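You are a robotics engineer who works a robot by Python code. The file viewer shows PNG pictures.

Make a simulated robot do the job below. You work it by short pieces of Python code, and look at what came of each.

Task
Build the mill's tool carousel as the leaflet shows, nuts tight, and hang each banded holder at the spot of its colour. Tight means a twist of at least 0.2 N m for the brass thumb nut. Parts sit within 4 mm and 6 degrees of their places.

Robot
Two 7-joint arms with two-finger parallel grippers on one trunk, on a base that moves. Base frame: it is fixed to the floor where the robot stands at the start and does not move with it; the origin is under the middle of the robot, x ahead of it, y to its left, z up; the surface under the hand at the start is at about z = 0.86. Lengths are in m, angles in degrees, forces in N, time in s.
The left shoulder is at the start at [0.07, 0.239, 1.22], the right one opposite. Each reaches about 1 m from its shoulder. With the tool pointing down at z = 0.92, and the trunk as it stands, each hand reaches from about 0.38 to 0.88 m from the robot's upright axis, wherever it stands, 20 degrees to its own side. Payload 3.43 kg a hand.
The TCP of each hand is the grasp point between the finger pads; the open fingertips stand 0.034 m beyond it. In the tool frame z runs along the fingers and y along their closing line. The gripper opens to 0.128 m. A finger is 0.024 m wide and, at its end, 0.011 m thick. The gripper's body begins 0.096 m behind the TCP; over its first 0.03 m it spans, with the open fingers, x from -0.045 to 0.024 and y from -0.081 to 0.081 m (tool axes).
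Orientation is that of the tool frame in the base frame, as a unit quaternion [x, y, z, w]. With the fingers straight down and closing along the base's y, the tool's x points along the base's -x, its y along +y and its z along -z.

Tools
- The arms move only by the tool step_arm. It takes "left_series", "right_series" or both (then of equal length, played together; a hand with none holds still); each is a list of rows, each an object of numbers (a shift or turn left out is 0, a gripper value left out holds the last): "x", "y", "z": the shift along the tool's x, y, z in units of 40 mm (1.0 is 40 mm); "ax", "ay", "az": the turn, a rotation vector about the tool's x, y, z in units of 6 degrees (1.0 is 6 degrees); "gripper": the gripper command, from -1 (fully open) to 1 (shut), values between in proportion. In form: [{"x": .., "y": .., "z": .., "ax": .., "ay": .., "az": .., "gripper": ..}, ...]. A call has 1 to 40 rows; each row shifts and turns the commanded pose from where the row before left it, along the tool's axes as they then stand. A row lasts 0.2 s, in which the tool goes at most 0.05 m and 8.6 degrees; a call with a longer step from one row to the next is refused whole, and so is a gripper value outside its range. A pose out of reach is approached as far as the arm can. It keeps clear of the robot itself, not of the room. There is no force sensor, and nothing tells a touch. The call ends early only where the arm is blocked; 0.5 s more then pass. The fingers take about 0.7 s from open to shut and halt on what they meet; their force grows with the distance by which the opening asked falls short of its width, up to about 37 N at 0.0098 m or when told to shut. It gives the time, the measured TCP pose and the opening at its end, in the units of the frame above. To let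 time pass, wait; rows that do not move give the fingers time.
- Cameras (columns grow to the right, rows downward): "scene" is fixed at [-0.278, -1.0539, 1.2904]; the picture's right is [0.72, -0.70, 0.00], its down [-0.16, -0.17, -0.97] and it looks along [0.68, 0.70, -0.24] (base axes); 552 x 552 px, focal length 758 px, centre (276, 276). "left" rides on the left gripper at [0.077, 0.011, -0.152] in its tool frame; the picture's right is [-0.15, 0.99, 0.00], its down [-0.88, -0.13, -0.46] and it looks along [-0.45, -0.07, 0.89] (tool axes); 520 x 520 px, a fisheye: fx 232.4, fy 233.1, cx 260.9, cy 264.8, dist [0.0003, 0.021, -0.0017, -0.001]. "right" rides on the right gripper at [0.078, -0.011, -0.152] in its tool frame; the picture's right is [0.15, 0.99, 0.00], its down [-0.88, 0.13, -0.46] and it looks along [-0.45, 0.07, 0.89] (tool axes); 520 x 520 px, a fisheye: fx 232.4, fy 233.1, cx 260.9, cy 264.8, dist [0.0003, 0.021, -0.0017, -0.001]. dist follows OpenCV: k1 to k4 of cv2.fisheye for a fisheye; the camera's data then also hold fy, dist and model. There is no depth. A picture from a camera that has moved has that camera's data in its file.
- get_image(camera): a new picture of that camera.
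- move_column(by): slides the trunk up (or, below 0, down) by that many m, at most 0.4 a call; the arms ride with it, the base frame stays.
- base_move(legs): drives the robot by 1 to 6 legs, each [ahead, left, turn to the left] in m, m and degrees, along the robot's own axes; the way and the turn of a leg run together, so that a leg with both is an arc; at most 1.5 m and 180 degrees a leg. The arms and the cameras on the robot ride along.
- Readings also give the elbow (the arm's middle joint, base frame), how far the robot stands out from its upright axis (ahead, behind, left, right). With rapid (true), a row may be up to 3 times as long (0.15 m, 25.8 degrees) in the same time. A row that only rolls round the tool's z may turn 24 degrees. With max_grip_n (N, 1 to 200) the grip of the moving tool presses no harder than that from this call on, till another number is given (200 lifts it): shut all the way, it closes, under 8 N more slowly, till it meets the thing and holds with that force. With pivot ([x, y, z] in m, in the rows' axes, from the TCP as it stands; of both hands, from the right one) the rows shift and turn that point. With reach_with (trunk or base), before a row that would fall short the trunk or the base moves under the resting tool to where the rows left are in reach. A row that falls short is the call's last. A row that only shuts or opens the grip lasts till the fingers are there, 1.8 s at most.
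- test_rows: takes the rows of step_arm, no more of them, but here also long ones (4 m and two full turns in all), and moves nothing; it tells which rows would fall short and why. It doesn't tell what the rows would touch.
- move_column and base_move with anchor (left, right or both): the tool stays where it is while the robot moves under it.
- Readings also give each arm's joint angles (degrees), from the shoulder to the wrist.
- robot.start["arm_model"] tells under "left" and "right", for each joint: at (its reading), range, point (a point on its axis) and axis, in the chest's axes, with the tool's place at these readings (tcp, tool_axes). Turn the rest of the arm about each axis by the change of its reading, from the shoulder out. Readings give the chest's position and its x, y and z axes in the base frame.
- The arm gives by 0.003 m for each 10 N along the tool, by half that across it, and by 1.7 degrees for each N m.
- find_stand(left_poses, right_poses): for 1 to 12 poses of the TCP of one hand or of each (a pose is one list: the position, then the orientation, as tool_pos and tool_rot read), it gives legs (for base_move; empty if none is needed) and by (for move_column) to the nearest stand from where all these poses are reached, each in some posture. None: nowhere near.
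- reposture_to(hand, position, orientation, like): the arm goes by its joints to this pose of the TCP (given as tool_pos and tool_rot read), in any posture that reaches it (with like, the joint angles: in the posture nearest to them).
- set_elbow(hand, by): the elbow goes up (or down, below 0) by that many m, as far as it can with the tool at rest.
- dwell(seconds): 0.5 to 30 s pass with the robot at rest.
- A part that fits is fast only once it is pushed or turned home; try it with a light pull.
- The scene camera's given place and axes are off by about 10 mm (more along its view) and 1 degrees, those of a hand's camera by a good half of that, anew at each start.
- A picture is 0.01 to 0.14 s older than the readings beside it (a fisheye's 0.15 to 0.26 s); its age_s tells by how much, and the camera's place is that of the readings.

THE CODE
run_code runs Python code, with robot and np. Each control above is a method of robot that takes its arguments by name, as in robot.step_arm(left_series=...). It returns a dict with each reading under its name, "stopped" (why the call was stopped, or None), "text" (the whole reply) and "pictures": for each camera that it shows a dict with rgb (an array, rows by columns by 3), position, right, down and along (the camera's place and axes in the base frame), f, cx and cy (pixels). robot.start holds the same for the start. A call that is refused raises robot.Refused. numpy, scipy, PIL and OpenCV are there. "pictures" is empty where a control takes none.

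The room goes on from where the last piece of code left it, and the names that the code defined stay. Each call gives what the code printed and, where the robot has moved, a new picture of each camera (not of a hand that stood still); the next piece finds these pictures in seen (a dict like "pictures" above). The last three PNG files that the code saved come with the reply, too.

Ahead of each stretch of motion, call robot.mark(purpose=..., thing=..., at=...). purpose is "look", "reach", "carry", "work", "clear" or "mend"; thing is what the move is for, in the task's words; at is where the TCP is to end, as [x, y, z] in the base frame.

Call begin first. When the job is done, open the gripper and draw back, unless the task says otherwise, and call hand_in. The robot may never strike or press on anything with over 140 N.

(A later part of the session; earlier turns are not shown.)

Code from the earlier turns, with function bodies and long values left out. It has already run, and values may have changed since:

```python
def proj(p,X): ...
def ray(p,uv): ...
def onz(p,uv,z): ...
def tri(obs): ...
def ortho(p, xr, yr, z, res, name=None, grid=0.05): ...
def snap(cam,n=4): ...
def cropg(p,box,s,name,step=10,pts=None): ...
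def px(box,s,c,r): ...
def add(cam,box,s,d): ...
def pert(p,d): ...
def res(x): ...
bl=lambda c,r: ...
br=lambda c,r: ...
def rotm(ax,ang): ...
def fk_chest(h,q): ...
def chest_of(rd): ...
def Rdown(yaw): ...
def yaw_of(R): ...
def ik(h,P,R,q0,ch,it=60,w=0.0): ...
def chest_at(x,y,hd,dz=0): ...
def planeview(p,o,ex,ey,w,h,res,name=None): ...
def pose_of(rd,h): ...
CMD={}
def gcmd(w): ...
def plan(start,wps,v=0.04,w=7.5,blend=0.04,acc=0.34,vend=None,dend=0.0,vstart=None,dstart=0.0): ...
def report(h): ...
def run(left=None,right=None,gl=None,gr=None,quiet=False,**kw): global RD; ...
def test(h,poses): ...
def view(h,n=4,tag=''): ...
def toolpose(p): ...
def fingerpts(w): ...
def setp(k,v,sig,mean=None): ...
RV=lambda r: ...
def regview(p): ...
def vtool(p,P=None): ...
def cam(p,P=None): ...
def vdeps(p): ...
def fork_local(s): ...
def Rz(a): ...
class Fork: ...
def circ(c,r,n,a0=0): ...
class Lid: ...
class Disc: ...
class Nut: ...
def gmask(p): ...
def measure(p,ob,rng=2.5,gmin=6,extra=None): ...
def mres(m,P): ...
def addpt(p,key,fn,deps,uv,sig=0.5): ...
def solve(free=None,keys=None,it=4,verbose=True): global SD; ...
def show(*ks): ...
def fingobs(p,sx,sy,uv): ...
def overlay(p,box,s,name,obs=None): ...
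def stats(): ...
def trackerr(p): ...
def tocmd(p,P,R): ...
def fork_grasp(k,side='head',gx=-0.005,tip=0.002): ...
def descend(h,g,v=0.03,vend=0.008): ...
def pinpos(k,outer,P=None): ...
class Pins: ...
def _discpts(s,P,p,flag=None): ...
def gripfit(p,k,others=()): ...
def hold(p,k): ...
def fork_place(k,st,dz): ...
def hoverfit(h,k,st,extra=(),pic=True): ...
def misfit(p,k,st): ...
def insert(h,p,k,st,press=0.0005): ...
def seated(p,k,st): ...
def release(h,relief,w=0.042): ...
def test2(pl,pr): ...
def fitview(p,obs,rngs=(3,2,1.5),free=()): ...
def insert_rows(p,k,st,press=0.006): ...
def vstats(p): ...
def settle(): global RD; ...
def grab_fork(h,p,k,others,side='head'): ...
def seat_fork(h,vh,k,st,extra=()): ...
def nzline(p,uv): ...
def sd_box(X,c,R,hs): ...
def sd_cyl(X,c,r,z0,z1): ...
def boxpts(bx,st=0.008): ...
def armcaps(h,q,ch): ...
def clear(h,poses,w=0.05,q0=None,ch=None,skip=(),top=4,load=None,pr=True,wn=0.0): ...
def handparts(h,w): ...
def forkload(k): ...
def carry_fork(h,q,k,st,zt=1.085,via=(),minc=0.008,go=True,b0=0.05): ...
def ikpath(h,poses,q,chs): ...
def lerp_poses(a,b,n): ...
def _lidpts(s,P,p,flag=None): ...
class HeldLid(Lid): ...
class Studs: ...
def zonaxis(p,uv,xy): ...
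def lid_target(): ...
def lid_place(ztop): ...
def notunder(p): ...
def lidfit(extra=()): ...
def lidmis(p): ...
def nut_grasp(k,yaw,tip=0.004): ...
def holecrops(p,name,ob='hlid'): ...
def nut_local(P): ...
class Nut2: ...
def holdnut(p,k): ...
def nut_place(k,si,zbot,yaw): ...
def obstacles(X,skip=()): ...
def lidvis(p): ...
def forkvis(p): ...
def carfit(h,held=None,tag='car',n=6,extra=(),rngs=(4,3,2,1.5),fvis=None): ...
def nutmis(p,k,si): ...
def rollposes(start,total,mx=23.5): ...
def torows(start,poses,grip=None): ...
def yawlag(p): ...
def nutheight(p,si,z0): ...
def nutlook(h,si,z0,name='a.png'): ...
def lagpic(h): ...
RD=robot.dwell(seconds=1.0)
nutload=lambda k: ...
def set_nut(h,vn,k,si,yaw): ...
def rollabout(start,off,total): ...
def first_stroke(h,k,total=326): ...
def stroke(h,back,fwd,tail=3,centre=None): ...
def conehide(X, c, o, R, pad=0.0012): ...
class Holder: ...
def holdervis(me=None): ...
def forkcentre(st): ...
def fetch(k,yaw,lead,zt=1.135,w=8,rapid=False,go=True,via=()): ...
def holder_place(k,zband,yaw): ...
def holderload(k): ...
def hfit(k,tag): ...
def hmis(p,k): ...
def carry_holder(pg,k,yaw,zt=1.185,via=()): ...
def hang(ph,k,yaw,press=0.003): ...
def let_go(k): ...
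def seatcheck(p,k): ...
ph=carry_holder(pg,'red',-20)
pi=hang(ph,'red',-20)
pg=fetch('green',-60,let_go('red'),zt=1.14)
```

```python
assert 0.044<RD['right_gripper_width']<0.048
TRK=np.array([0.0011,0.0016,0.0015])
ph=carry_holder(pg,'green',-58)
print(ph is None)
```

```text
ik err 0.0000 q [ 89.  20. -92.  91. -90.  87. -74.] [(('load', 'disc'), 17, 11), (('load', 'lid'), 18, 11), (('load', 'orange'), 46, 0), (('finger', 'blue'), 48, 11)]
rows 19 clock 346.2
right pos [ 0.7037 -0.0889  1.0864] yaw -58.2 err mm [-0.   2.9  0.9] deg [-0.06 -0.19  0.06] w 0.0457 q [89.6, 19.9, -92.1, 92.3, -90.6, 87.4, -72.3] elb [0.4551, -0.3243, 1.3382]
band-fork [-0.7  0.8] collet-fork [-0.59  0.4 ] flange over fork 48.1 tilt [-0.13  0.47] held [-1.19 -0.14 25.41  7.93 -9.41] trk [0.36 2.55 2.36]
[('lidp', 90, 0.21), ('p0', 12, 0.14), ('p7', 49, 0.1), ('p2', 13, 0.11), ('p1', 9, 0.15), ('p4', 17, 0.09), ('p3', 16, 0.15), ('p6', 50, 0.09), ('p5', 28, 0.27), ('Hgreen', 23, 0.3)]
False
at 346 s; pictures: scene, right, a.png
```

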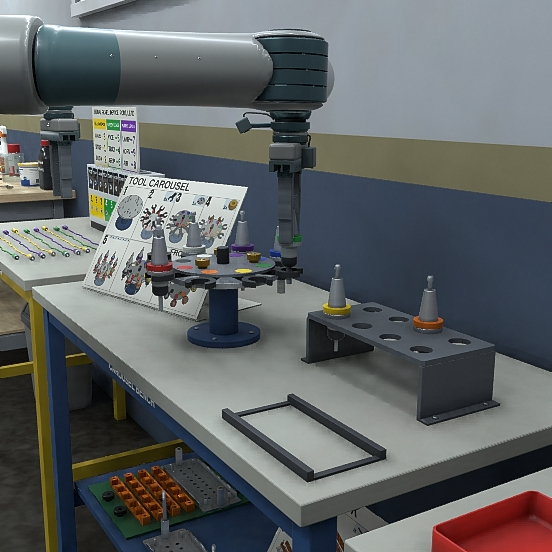

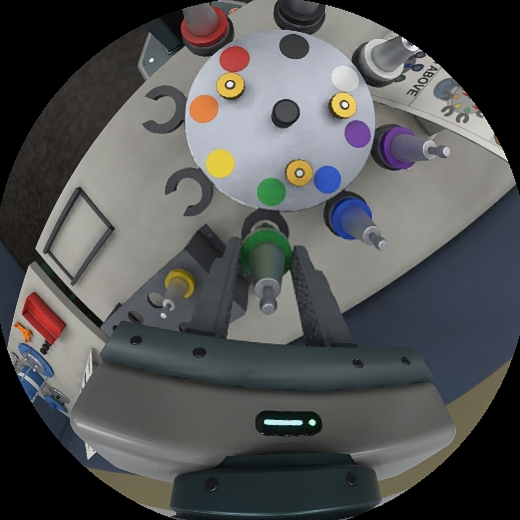

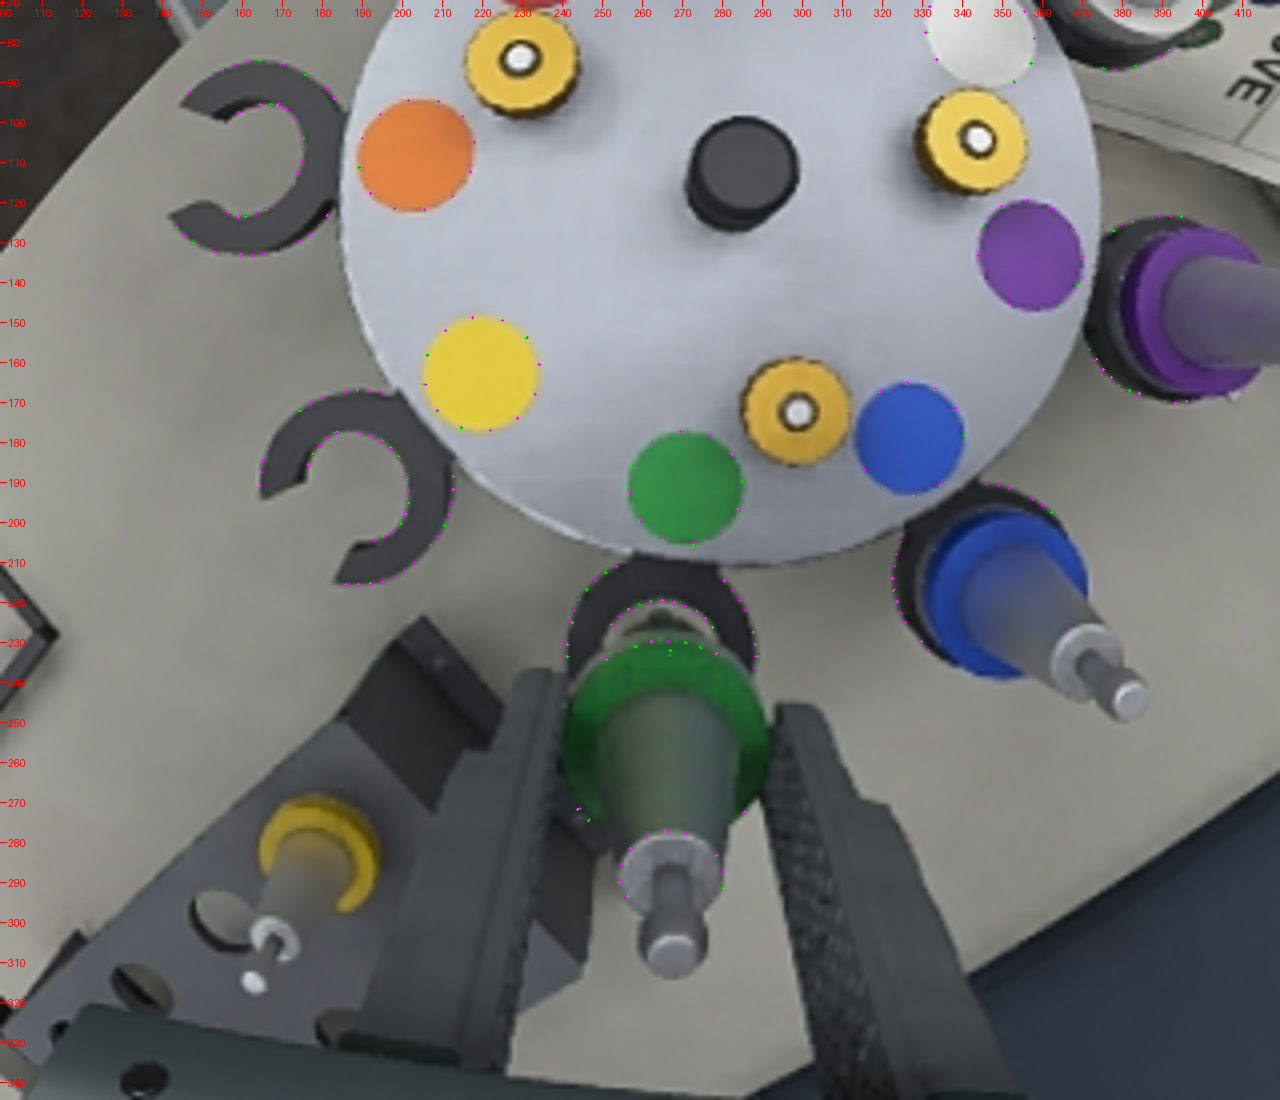

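```python
pi=hang(ph,'green',-58)
print(seatcheck(pi,'green'))
```

```text
rows 10 clock 348.2
right pos [ 0.7056 -0.0906  1.0403] yaw -57.8 err mm [1.1 2.2 5.9] deg [-0.26 -0.07  0.21] w 0.0457 q [85.8, 19.5, -93.8, 90.4, -93.7, 84.5, -73.8] elb [0.4564, -0.3201, 1.3098]
band-fork [ 0.48 -0.04] collet-fork [ 0.42 -0.14] flange over fork 0.4 tilt [0.06 0.11] held [-1.1   0.08 25.78  6.02 -9.02] trk [0.77 2.4  6.15]
True
at 348 s; pictures: scene, right, a.png
```

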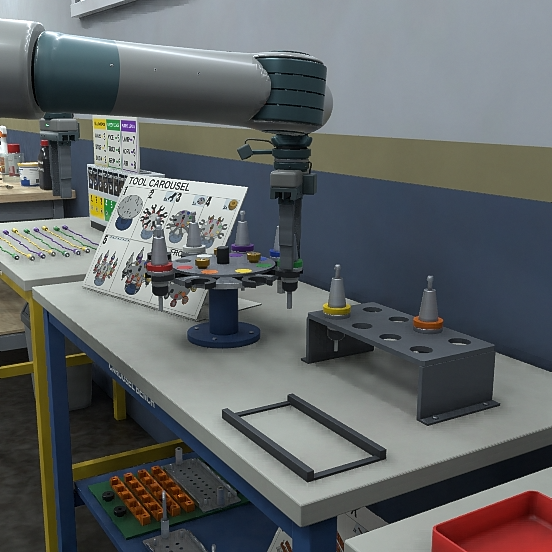

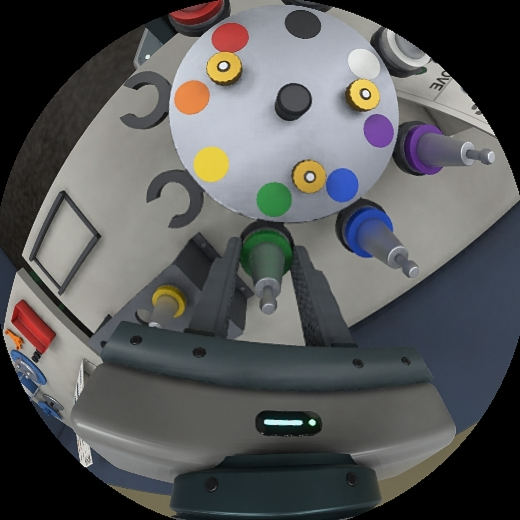

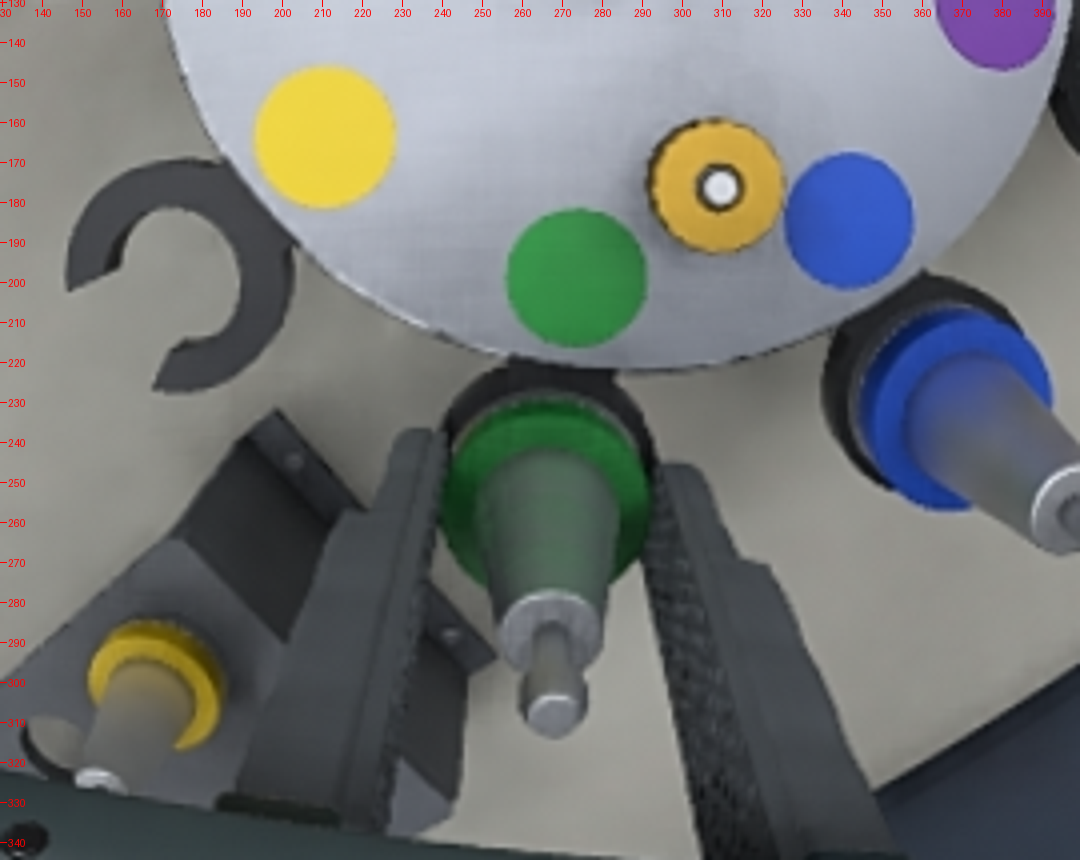

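```python
TRK=np.array([0.0018,0.0014,0.0015])
pg=fetch('orange',-90,let_go('green'),zt=1.14)
print(pg is None, RD['right_gripper_width'])
```

```text
ik err 0.0001 q [ 81.  34. -93.  62. -92.  80. -85.] [(('finger', 'orange'), 5, 11), (('finger', 'rack'), 7, 12), (('finger', 'green'), 25, 0), (('body', 'orange'), 49, 12)]
rows 21 clock 353.5
right pos [ 0.7085 -0.3935  0.9909] yaw -89.8 err mm [2.2 2.  2.7] deg [-0.24 -0.08  0.16] w 0.0451 q [82.5, 34.8, -94.0, 64.5, -92.4, 79.7, -83.0] elb [0.3712, -0.3988, 1.2882]
Horange [-9.800e-01  2.000e-02  2.608e+01  9.400e-01  1.800e+00] sd [0.16 0.12 0.34 3.32 3.41] trk [1.63 1.92 2.56]
[('Horange', 32, 0.27), ('ryellow', 35, 0.15)]
False 0.0451
at 354 s; pictures: scene, right, a.png
```

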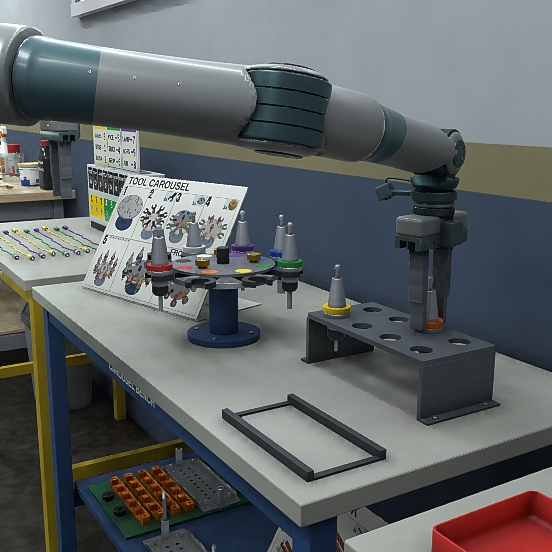

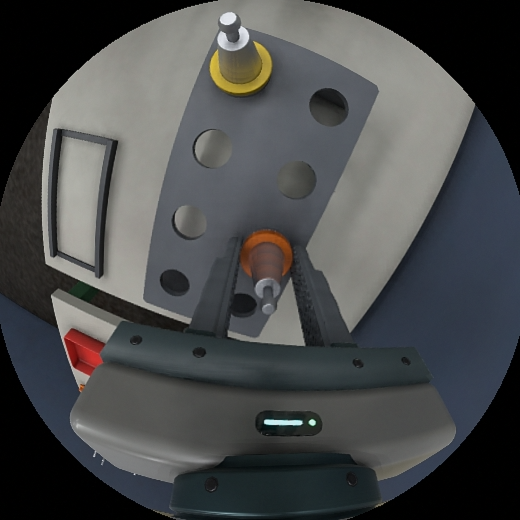

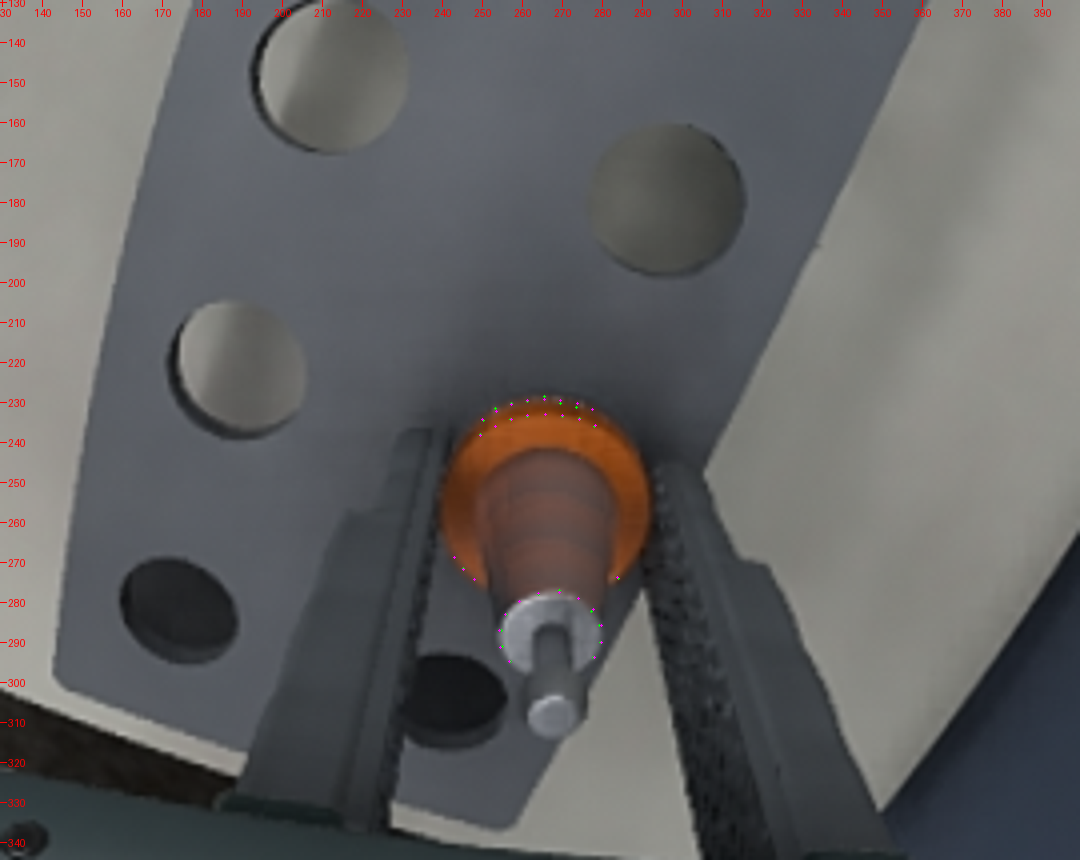

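```python
assert 0.044<RD['right_gripper_width']<0.048
TRK=np.array([0.0008,0.002,0.0018])
ph=carry_holder(pg,'orange',-130)
print(ph is None)
```

```text
ik err 0.0001 q [ 93.  28. -96. 127. -91.  85.  26.] [(('load', 'disc'), 17, 15), (('load', 'lid'), 18, 15), (('load', 'yellow'), 36, 5), (('load', 'nut0'), 49, 15)]
rows 23 clock 358.2
right pos [ 0.5296 -0.0494  1.0891] yaw -130.2 err mm [0.7 0.7 3.5] deg [-0.27 -0.07  0.01] w 0.0451 q [93.3, 27.2, -96.2, 127.0, -90.7, 84.8, 26.9] elb [0.4167, -0.3657, 1.3591]
band-fork [0.16 0.12] collet-fork [0.17 0.15] flange over fork 48.9 tilt [-0.01 -0.03] held [-1.04  0.08 25.91  1.45  4.49] trk [0.99 2.25 3.49]
[('lidp', 91, 0.17), ('p0', 15, 0.29), ('p7', 31, 0.21), ('p2', 13, 0.09), ('p1', 16, 0.08), ('p4', 14, 0.17), ('p3', 11, 0.05), ('p6', 40, 0.21), ('p5', 15, 0.49), ('Horange', 32, 0.25)]
False
at 358 s; pictures: scene, right, a.png
```

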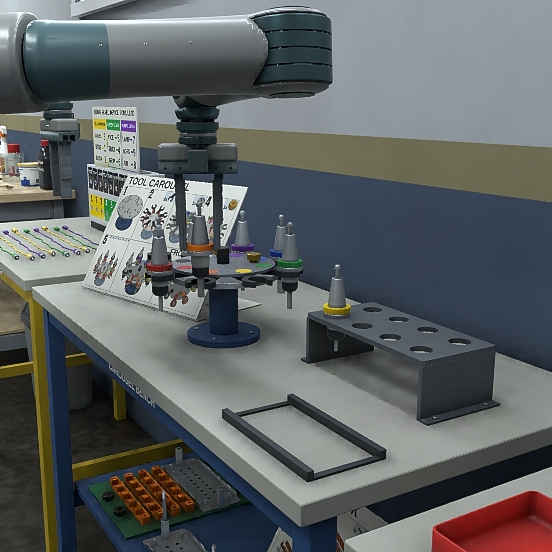

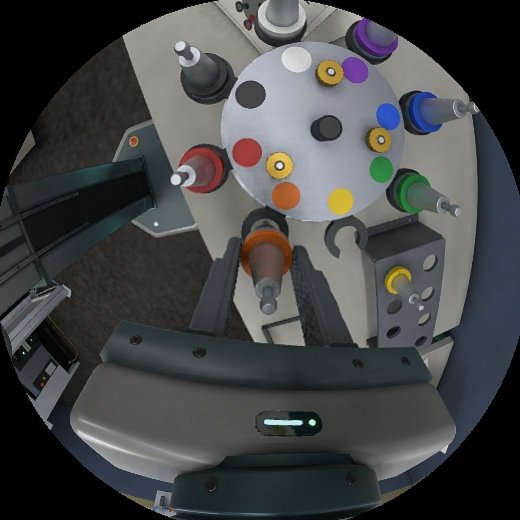

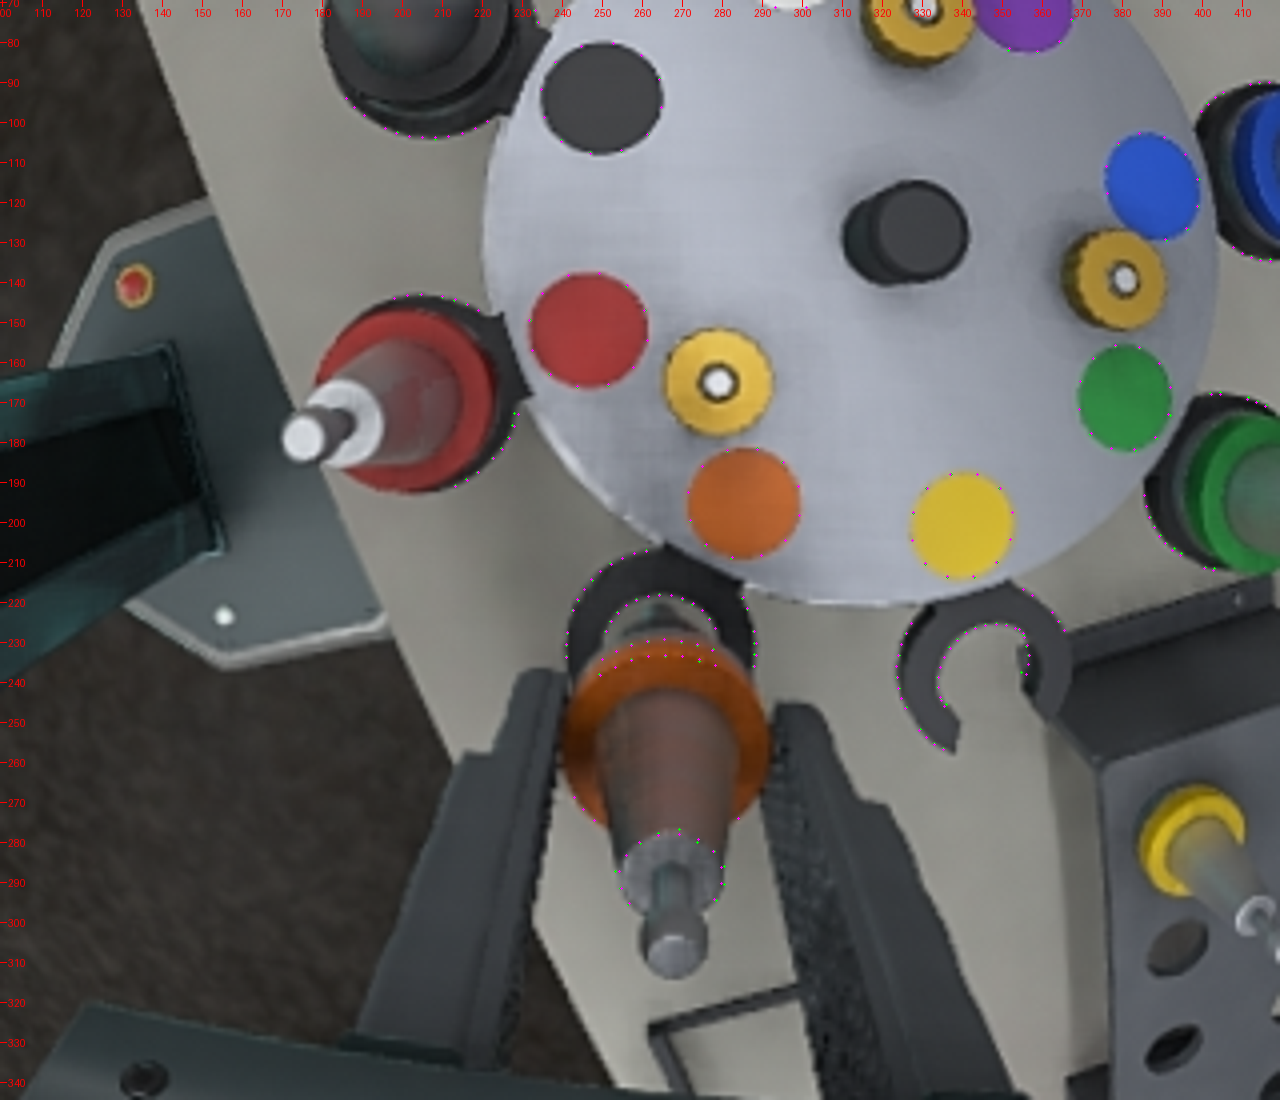

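```python
pi=hang(ph,'orange',-130)
print(seatcheck(pi,'orange'))
```

```text
rows 10 clock 360.3
right pos [ 0.5298 -0.0479  1.0403] yaw -130.2 err mm [1.1 2.3 6.5] deg [-0.13 -0.03 -0.17] w 0.0451 q [88.4, 27.0, -99.6, 126.0, -97.4, 82.7, 26.9] elb [0.4196, -0.3637, 1.3268]
band-fork [0.48 0.27] collet-fork [0.4  0.56] flange over fork 1.0 tilt [ 0.1  -0.33] held [-0.57  0.12 25.42  5.41  5.81] trk [1.13 2.12 6.96]
True
at 360 s; pictures: scene, right, a.png
```

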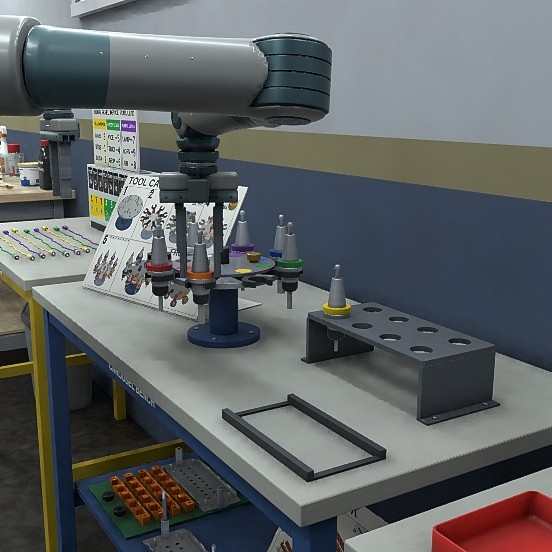

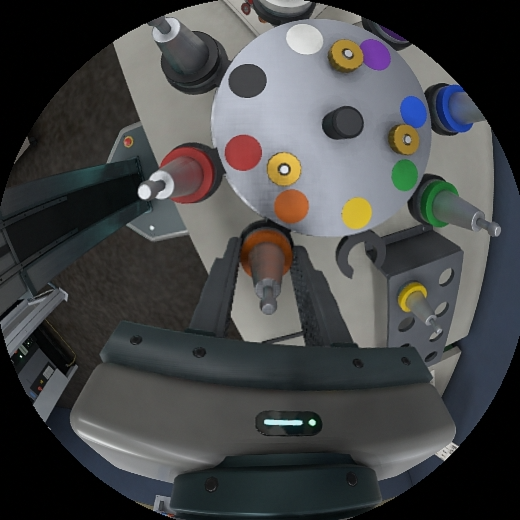

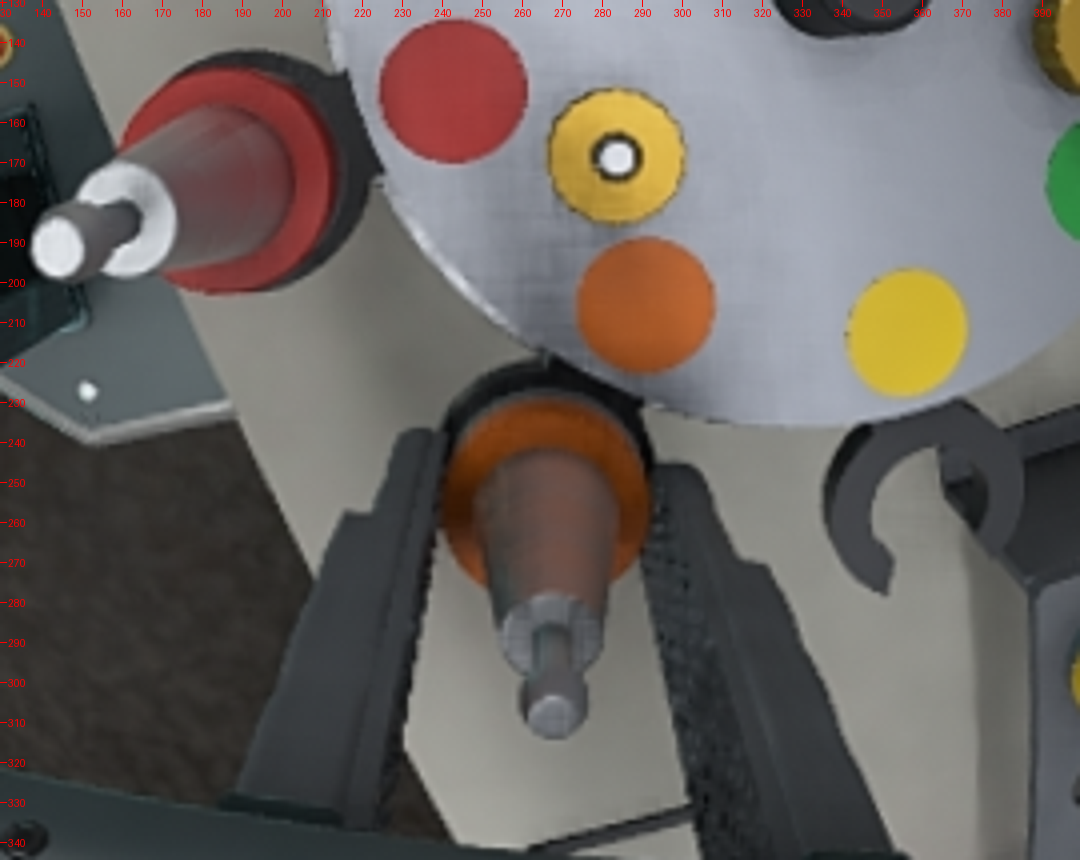

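```python
TRK=np.array([0.0016,0.0018,0.0018])
pg=fetch('yellow',-110,let_go('orange'),zt=1.14)
print(pg is None, RD['right_gripper_width'])
```

```text
ik err 0.0001 q [ 84.  34. -99.  90. -95.  77. -37.] [(('finger', 'yellow'), 6, 9), (('finger', 'rack'), 7, 10), (('finger', 'orange'), 19, 0), (('body', 'yellow'), 49, 10)]
rows 19 clock 365.3
right pos [ 0.6656 -0.2403  0.99  ] yaw -110.0 err mm [1.2 1.9 2.1] deg [-0.25 -0.04  0.05] w 0.0455 q [84.7, 34.6, -98.8, 91.5, -95.0, 78.3, -35.2] elb [0.3738, -0.3981, 1.2987]
Hyellow [-0.33  0.08 24.93 -0.7   7.5 ] sd [0.18 0.1  0.43 3.32 3.65] trk [0.91 1.47 1.76]
[('Hyellow', 35, 0.22)]
False 0.0455
at 365 s; pictures: scene, right, a.png
```

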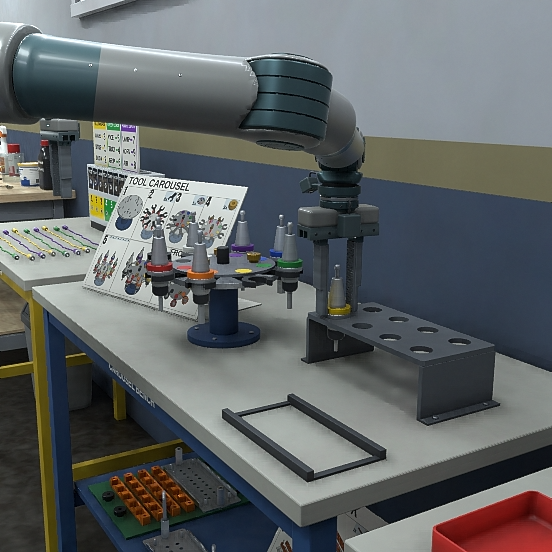

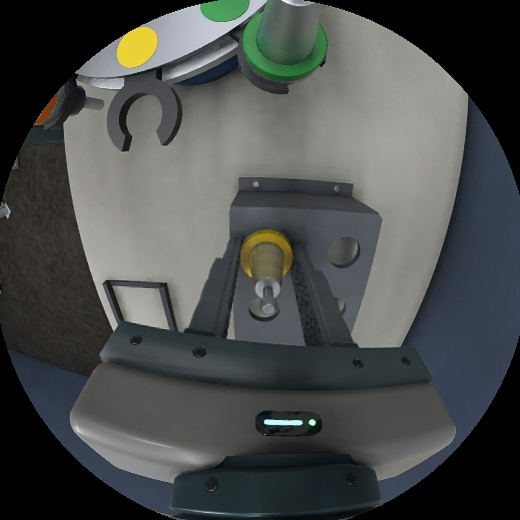

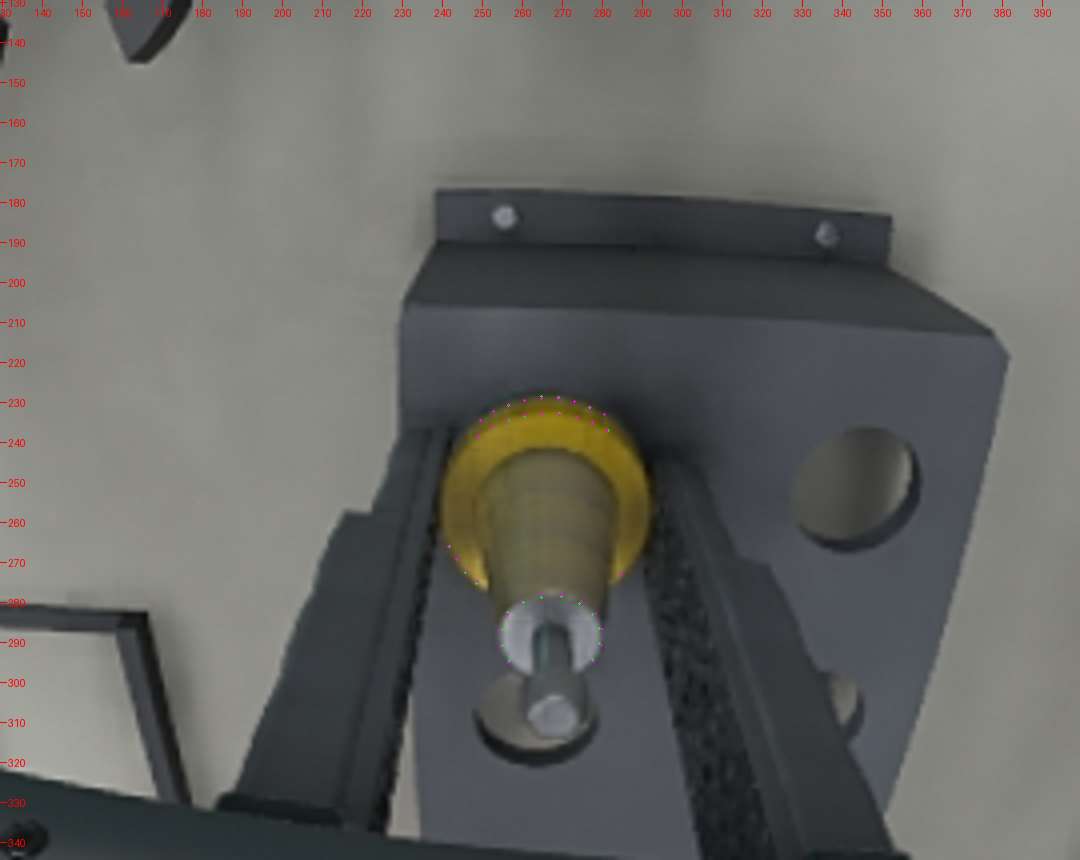

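```python
assert 0.044<RD['right_gripper_width']<0.048
TRK=np.array([0.0008,0.0022,0.002])
ph=carry_holder(pg,'yellow',-105)
print(ph is None)
```

```text
ik err 0.0001 q [ 93.  29. -96. 111. -90.  85. -16.] [(('load', 'disc'), 18, 7), (('load', 'lid'), 18, 9), (('finger', 'orange'), 48, 9), (('finger', 'green'), 48, 9)]
rows 17 clock 368.8
right pos [ 0.6089 -0.1066  1.0873] yaw -105.2 err mm [1.  1.7 3. ] deg [-0.05  0.09 -0.01] w 0.0455 q [92.1, 29.3, -95.8, 111.6, -90.3, 85.3, -15.5] elb [0.4031, -0.3763, 1.3547]
band-fork [ 0.09 -0.49] collet-fork [ 0.07 -0.32] flange over fork 47.7 tilt [ 0.02 -0.19] held [-0.31 -0.19 24.8  -1.91 10.23] trk [1.21 1.6  2.53]
[('lidp', 90, 0.26), ('p0', 15, 0.11), ('p7', 16, 0.34), ('p2', 8, 0.09), ('p1', 15, 0.09), ('p4', 16, 0.12), ('p3', 14, 0.17), ('p6', 32, 0.3), ('p5', 17, 0.49), ('Hyellow', 28, 0.48)]
False
at 369 s; pictures: scene, right, a.png
```

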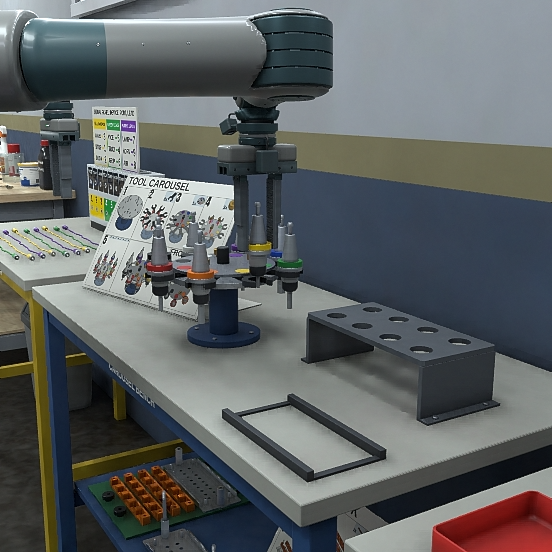

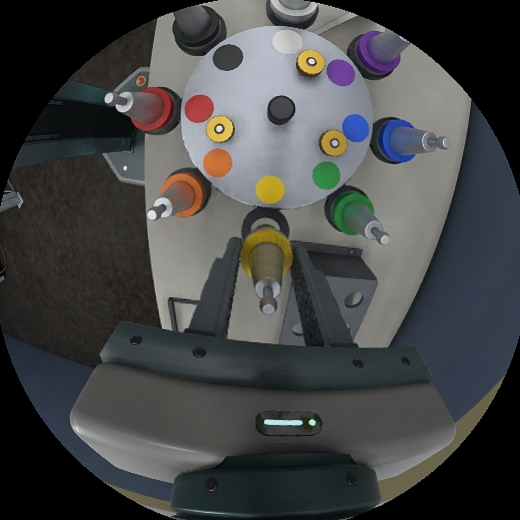

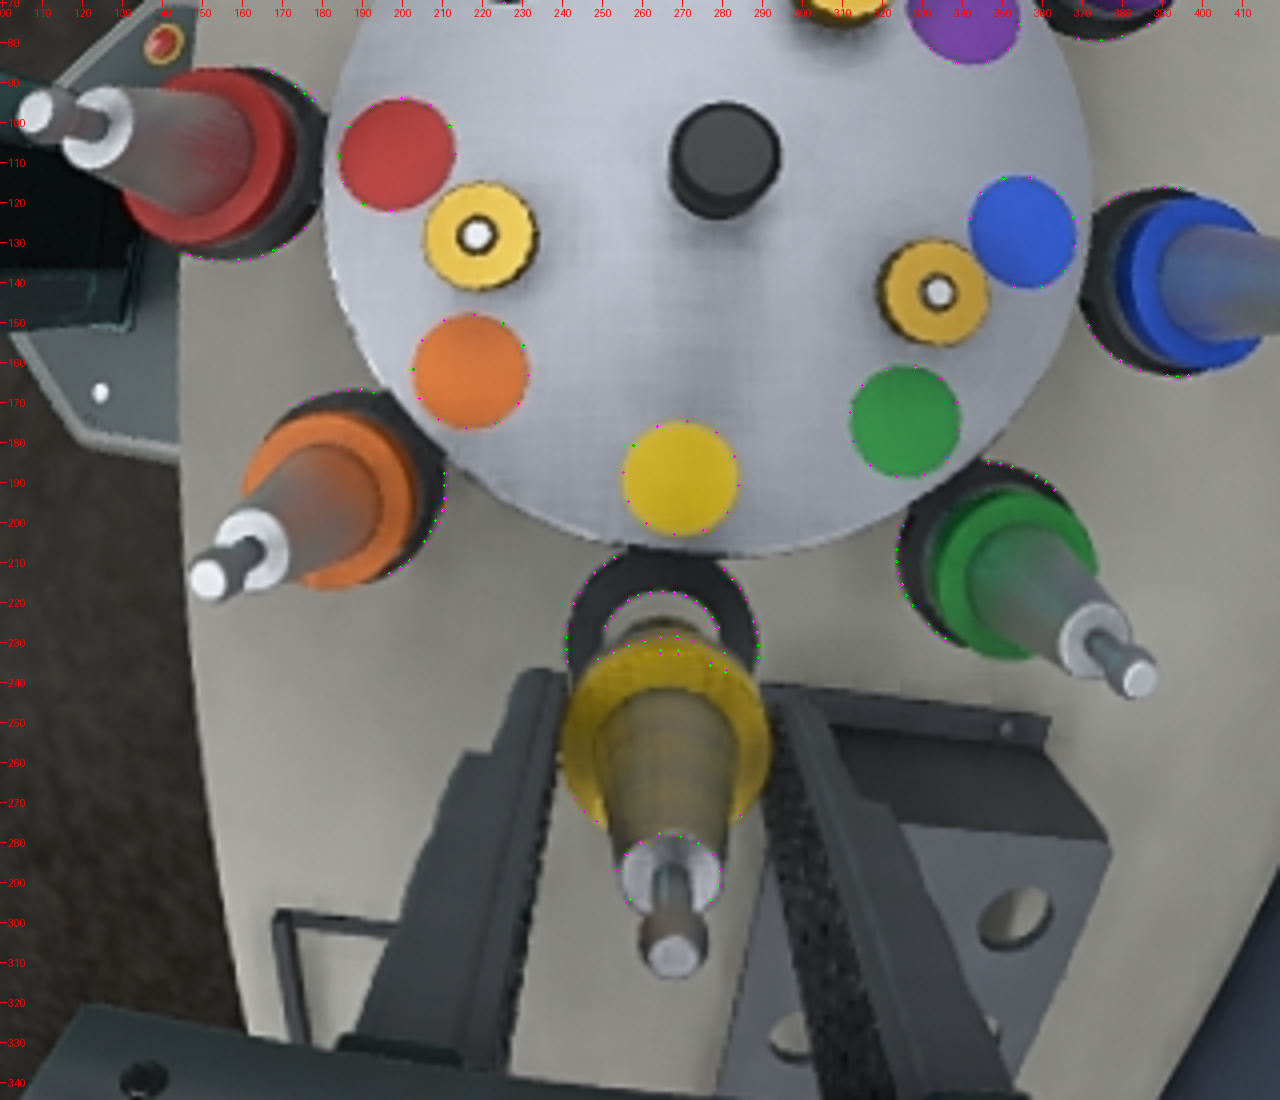

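```python
pi=hang(ph,'yellow',-105)
print(seatcheck(pi,'yellow'))
```

```text
rows 10 clock 370.9
right pos [ 0.609  -0.1058  1.0391] yaw -105.2 err mm [1.2 1.9 5.5] deg [ 0.21  0.02 -0.15] w 0.0455 q [87.9, 28.9, -97.8, 110.6, -95.1, 82.7, -15.6] elb [0.4108, -0.3728, 1.3262]
band-fork [0.48 0.59] collet-fork [0.55 0.84] flange over fork 0.5 tilt [-0.08 -0.28] held [-0.21 -0.11 24.58 -1.84  9.45] trk [1.54 1.97 5.87]
True
at 371 s; pictures: scene, right, a.png
```

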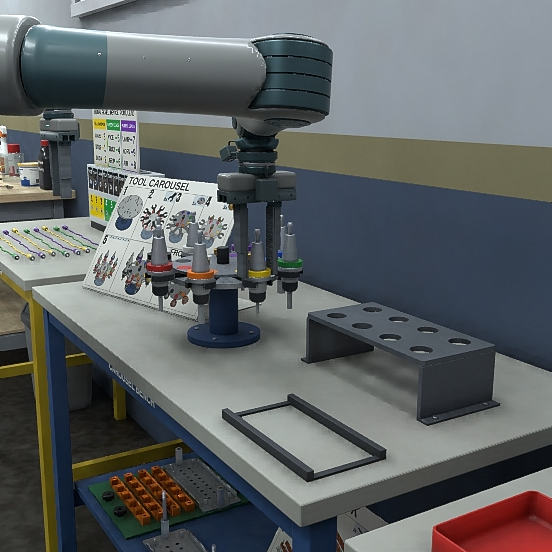

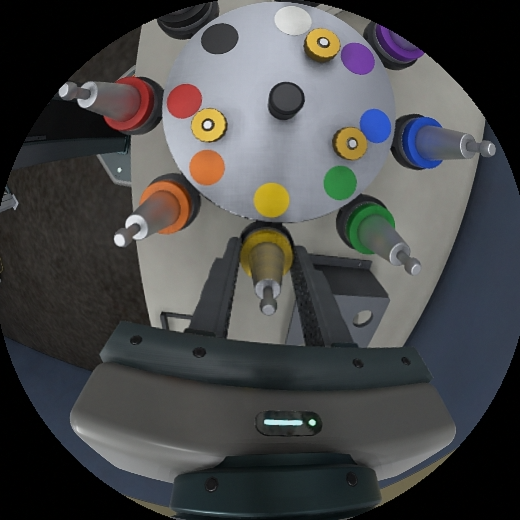

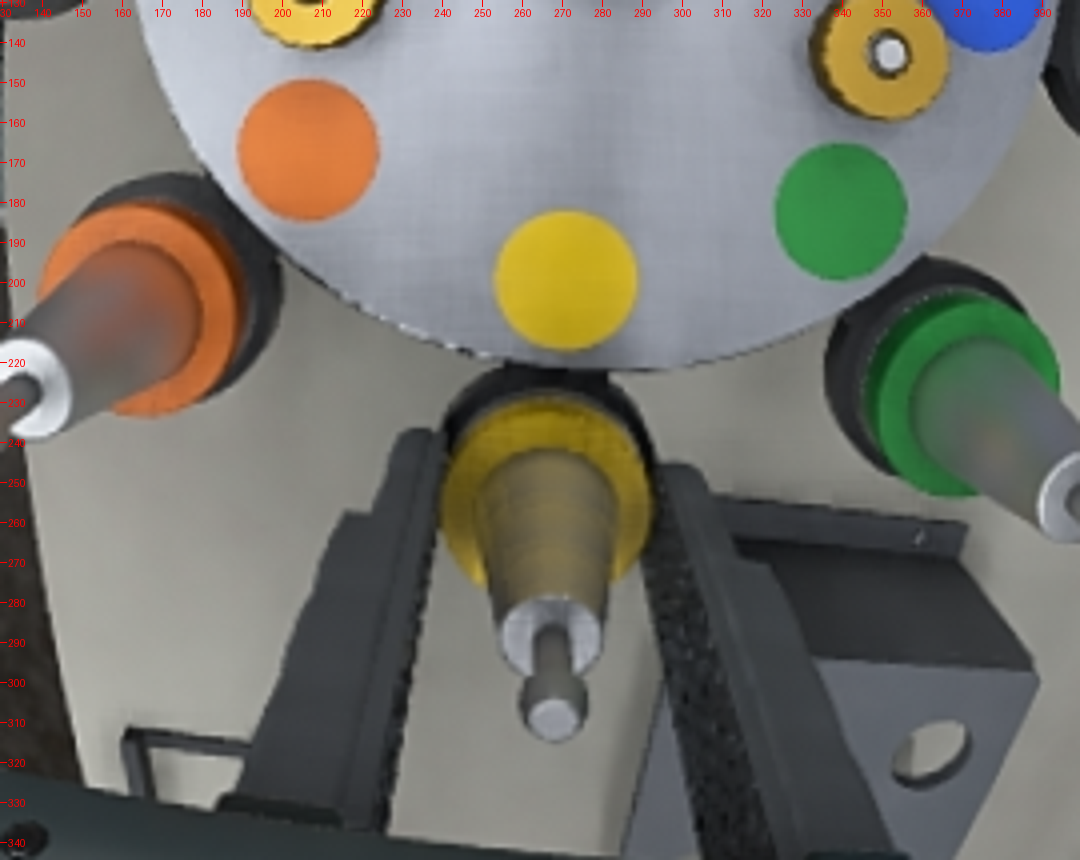

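```python
import inspect
rel,gr,n=let_go('yellow')
end=(np.array([0.585,-0.16,1.24]),Rdown(-105))
ps=rel+plan(n,[([n[0][0],n[0][1],1.15],n[1]),end],blend=[0.025],vstart=0.015,dstart=0.015)
for i,(P,R) in enumerate(ps): print(i,np.round(P,3))
_,_,b=clear('right',ps[len(rel)+4:],w=0.062,top=4); t=test('right',ps); print(t)
i0=min(i for i,(P,R) in enumerate(ps) if P[2]>1.135)
clear('right',ps[i0:],w=0.128,top=3)
assert t.startswith('every') and b[0][1][0]>0.004
gr=dict(gr); gr[i0]=0.128
robot.mark(purpose="clear",thing="yellow banded holder",at=list(map(float,end[0])))
run(right=ps,left=[CMD['left']]*len(ps),gr=gr,gl={i0:0.128})
```

```text
0 [ 0.608 -0.108  1.037]
1 [ 0.608 -0.108  1.037]
2 [ 0.608 -0.108  1.044]
3 [ 0.608 -0.108  1.06 ]
4 [ 0.608 -0.108  1.083]
5 [ 0.608 -0.108  1.116]
6 [ 0.606 -0.112  1.155]
7 [ 0.598 -0.13   1.188]
8 [ 0.591 -0.146  1.217]
9 [ 0.587 -0.156  1.234]
10 [ 0.585 -0.16   1.24 ]
ik err 0.0001 q [104.  37. -88. 110. -76.  96. -23.] [(('finger', 'yellow'), 43, 0), (('finger', 'orange'), 61, 0), (('finger', 'green'), 64, 0), (('finger', 'lid'), 121, 0)]
every row is in reach
ik err 0.0001 q [104.  37. -88. 110. -76.  96. -23.] [(('finger', 'orange'), 45, 0), (('finger', 'green'), 48, 0), (('finger', 'yellow'), 67, 0)]
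rows 11 clock 374.3
left pos [0.6098 0.5537 1.1177] yaw -10.1 err mm [-0.2  3.7 -2.3] deg [-0.01 -0.11 -0.1 ] w 0.128 q [106.6, 107.3, -98.6, 138.0, -88.0, 98.3, -135.9] elb [0.3842, 0.8037, 1.3037]
right pos [ 0.5874 -0.1603  1.2422] yaw -104.7 err mm [ 2.4 -0.3  2.2] deg [-0.21  0.27  0.3 ] w 0.1278 q [105.4, 36.1, -87.9, 110.2, -74.5, 96.2, -23.1] elb [0.3546, -0.4048, 1.435]
at 374 s; pictures: scene, right, left
```

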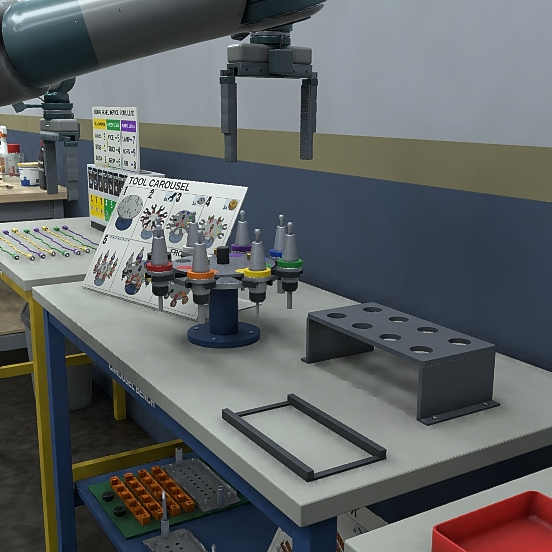

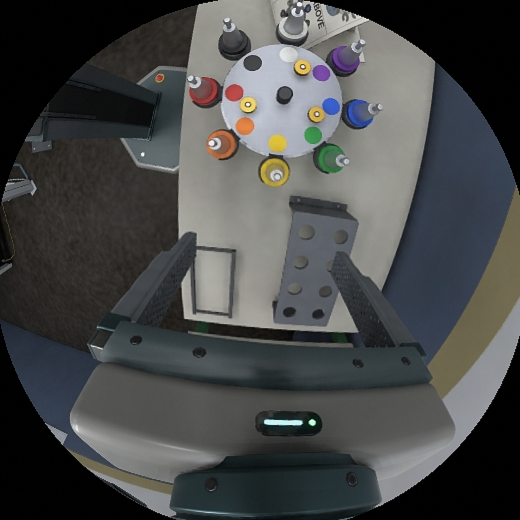

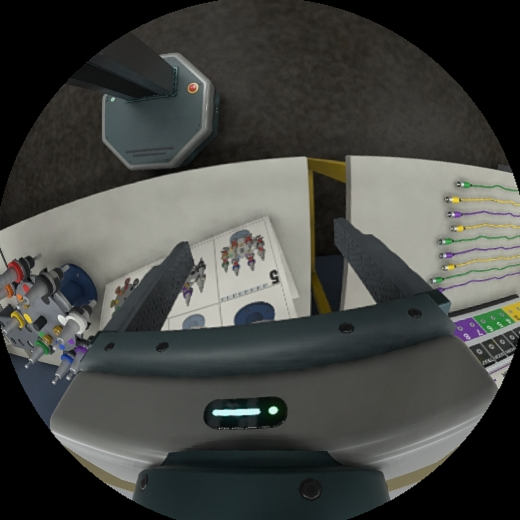

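```python
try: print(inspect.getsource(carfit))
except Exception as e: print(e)
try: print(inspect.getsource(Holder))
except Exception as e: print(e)
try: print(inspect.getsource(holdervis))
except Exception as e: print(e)
ps_=snap('scene',8); pr_=snap('right',8)
cropg(ps_,(120,190,330,360),6,'a.png',step=20)
cropg(pr_,(175,0,395,200),6,'b.png',step=20)
from PIL import Image
a=robot.start['pictures']['scene']['rgb']; b=np.clip(ps_['rgb'],0,255).astype(np.uint8)
Image.fromarray(np.hstack([a,b])).resize((1656,828),Image.LANCZOS).save('c.png')
```

```text
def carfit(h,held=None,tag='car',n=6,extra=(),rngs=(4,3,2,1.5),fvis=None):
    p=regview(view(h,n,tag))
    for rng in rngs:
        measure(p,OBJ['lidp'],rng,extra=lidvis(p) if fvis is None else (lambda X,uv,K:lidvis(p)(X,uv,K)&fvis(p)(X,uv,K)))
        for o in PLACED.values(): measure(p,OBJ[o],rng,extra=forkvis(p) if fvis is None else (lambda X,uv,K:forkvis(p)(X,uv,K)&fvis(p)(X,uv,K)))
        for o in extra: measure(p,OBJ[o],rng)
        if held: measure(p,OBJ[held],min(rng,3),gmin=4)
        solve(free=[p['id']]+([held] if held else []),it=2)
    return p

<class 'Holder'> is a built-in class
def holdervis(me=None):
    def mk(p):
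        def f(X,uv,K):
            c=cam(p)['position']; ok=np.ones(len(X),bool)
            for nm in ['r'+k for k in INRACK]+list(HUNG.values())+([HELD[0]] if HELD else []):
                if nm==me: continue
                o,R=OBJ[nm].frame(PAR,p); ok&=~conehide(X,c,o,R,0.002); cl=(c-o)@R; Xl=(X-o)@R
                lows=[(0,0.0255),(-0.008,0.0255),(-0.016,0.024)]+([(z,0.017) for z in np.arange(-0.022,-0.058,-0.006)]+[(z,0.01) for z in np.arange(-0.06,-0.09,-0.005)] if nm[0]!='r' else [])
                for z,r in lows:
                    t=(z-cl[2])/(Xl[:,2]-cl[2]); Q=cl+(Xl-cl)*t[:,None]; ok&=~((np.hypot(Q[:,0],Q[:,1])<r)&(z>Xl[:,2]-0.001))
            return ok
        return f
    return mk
at 374 s; pictures: a.png, b.png, c.png
```

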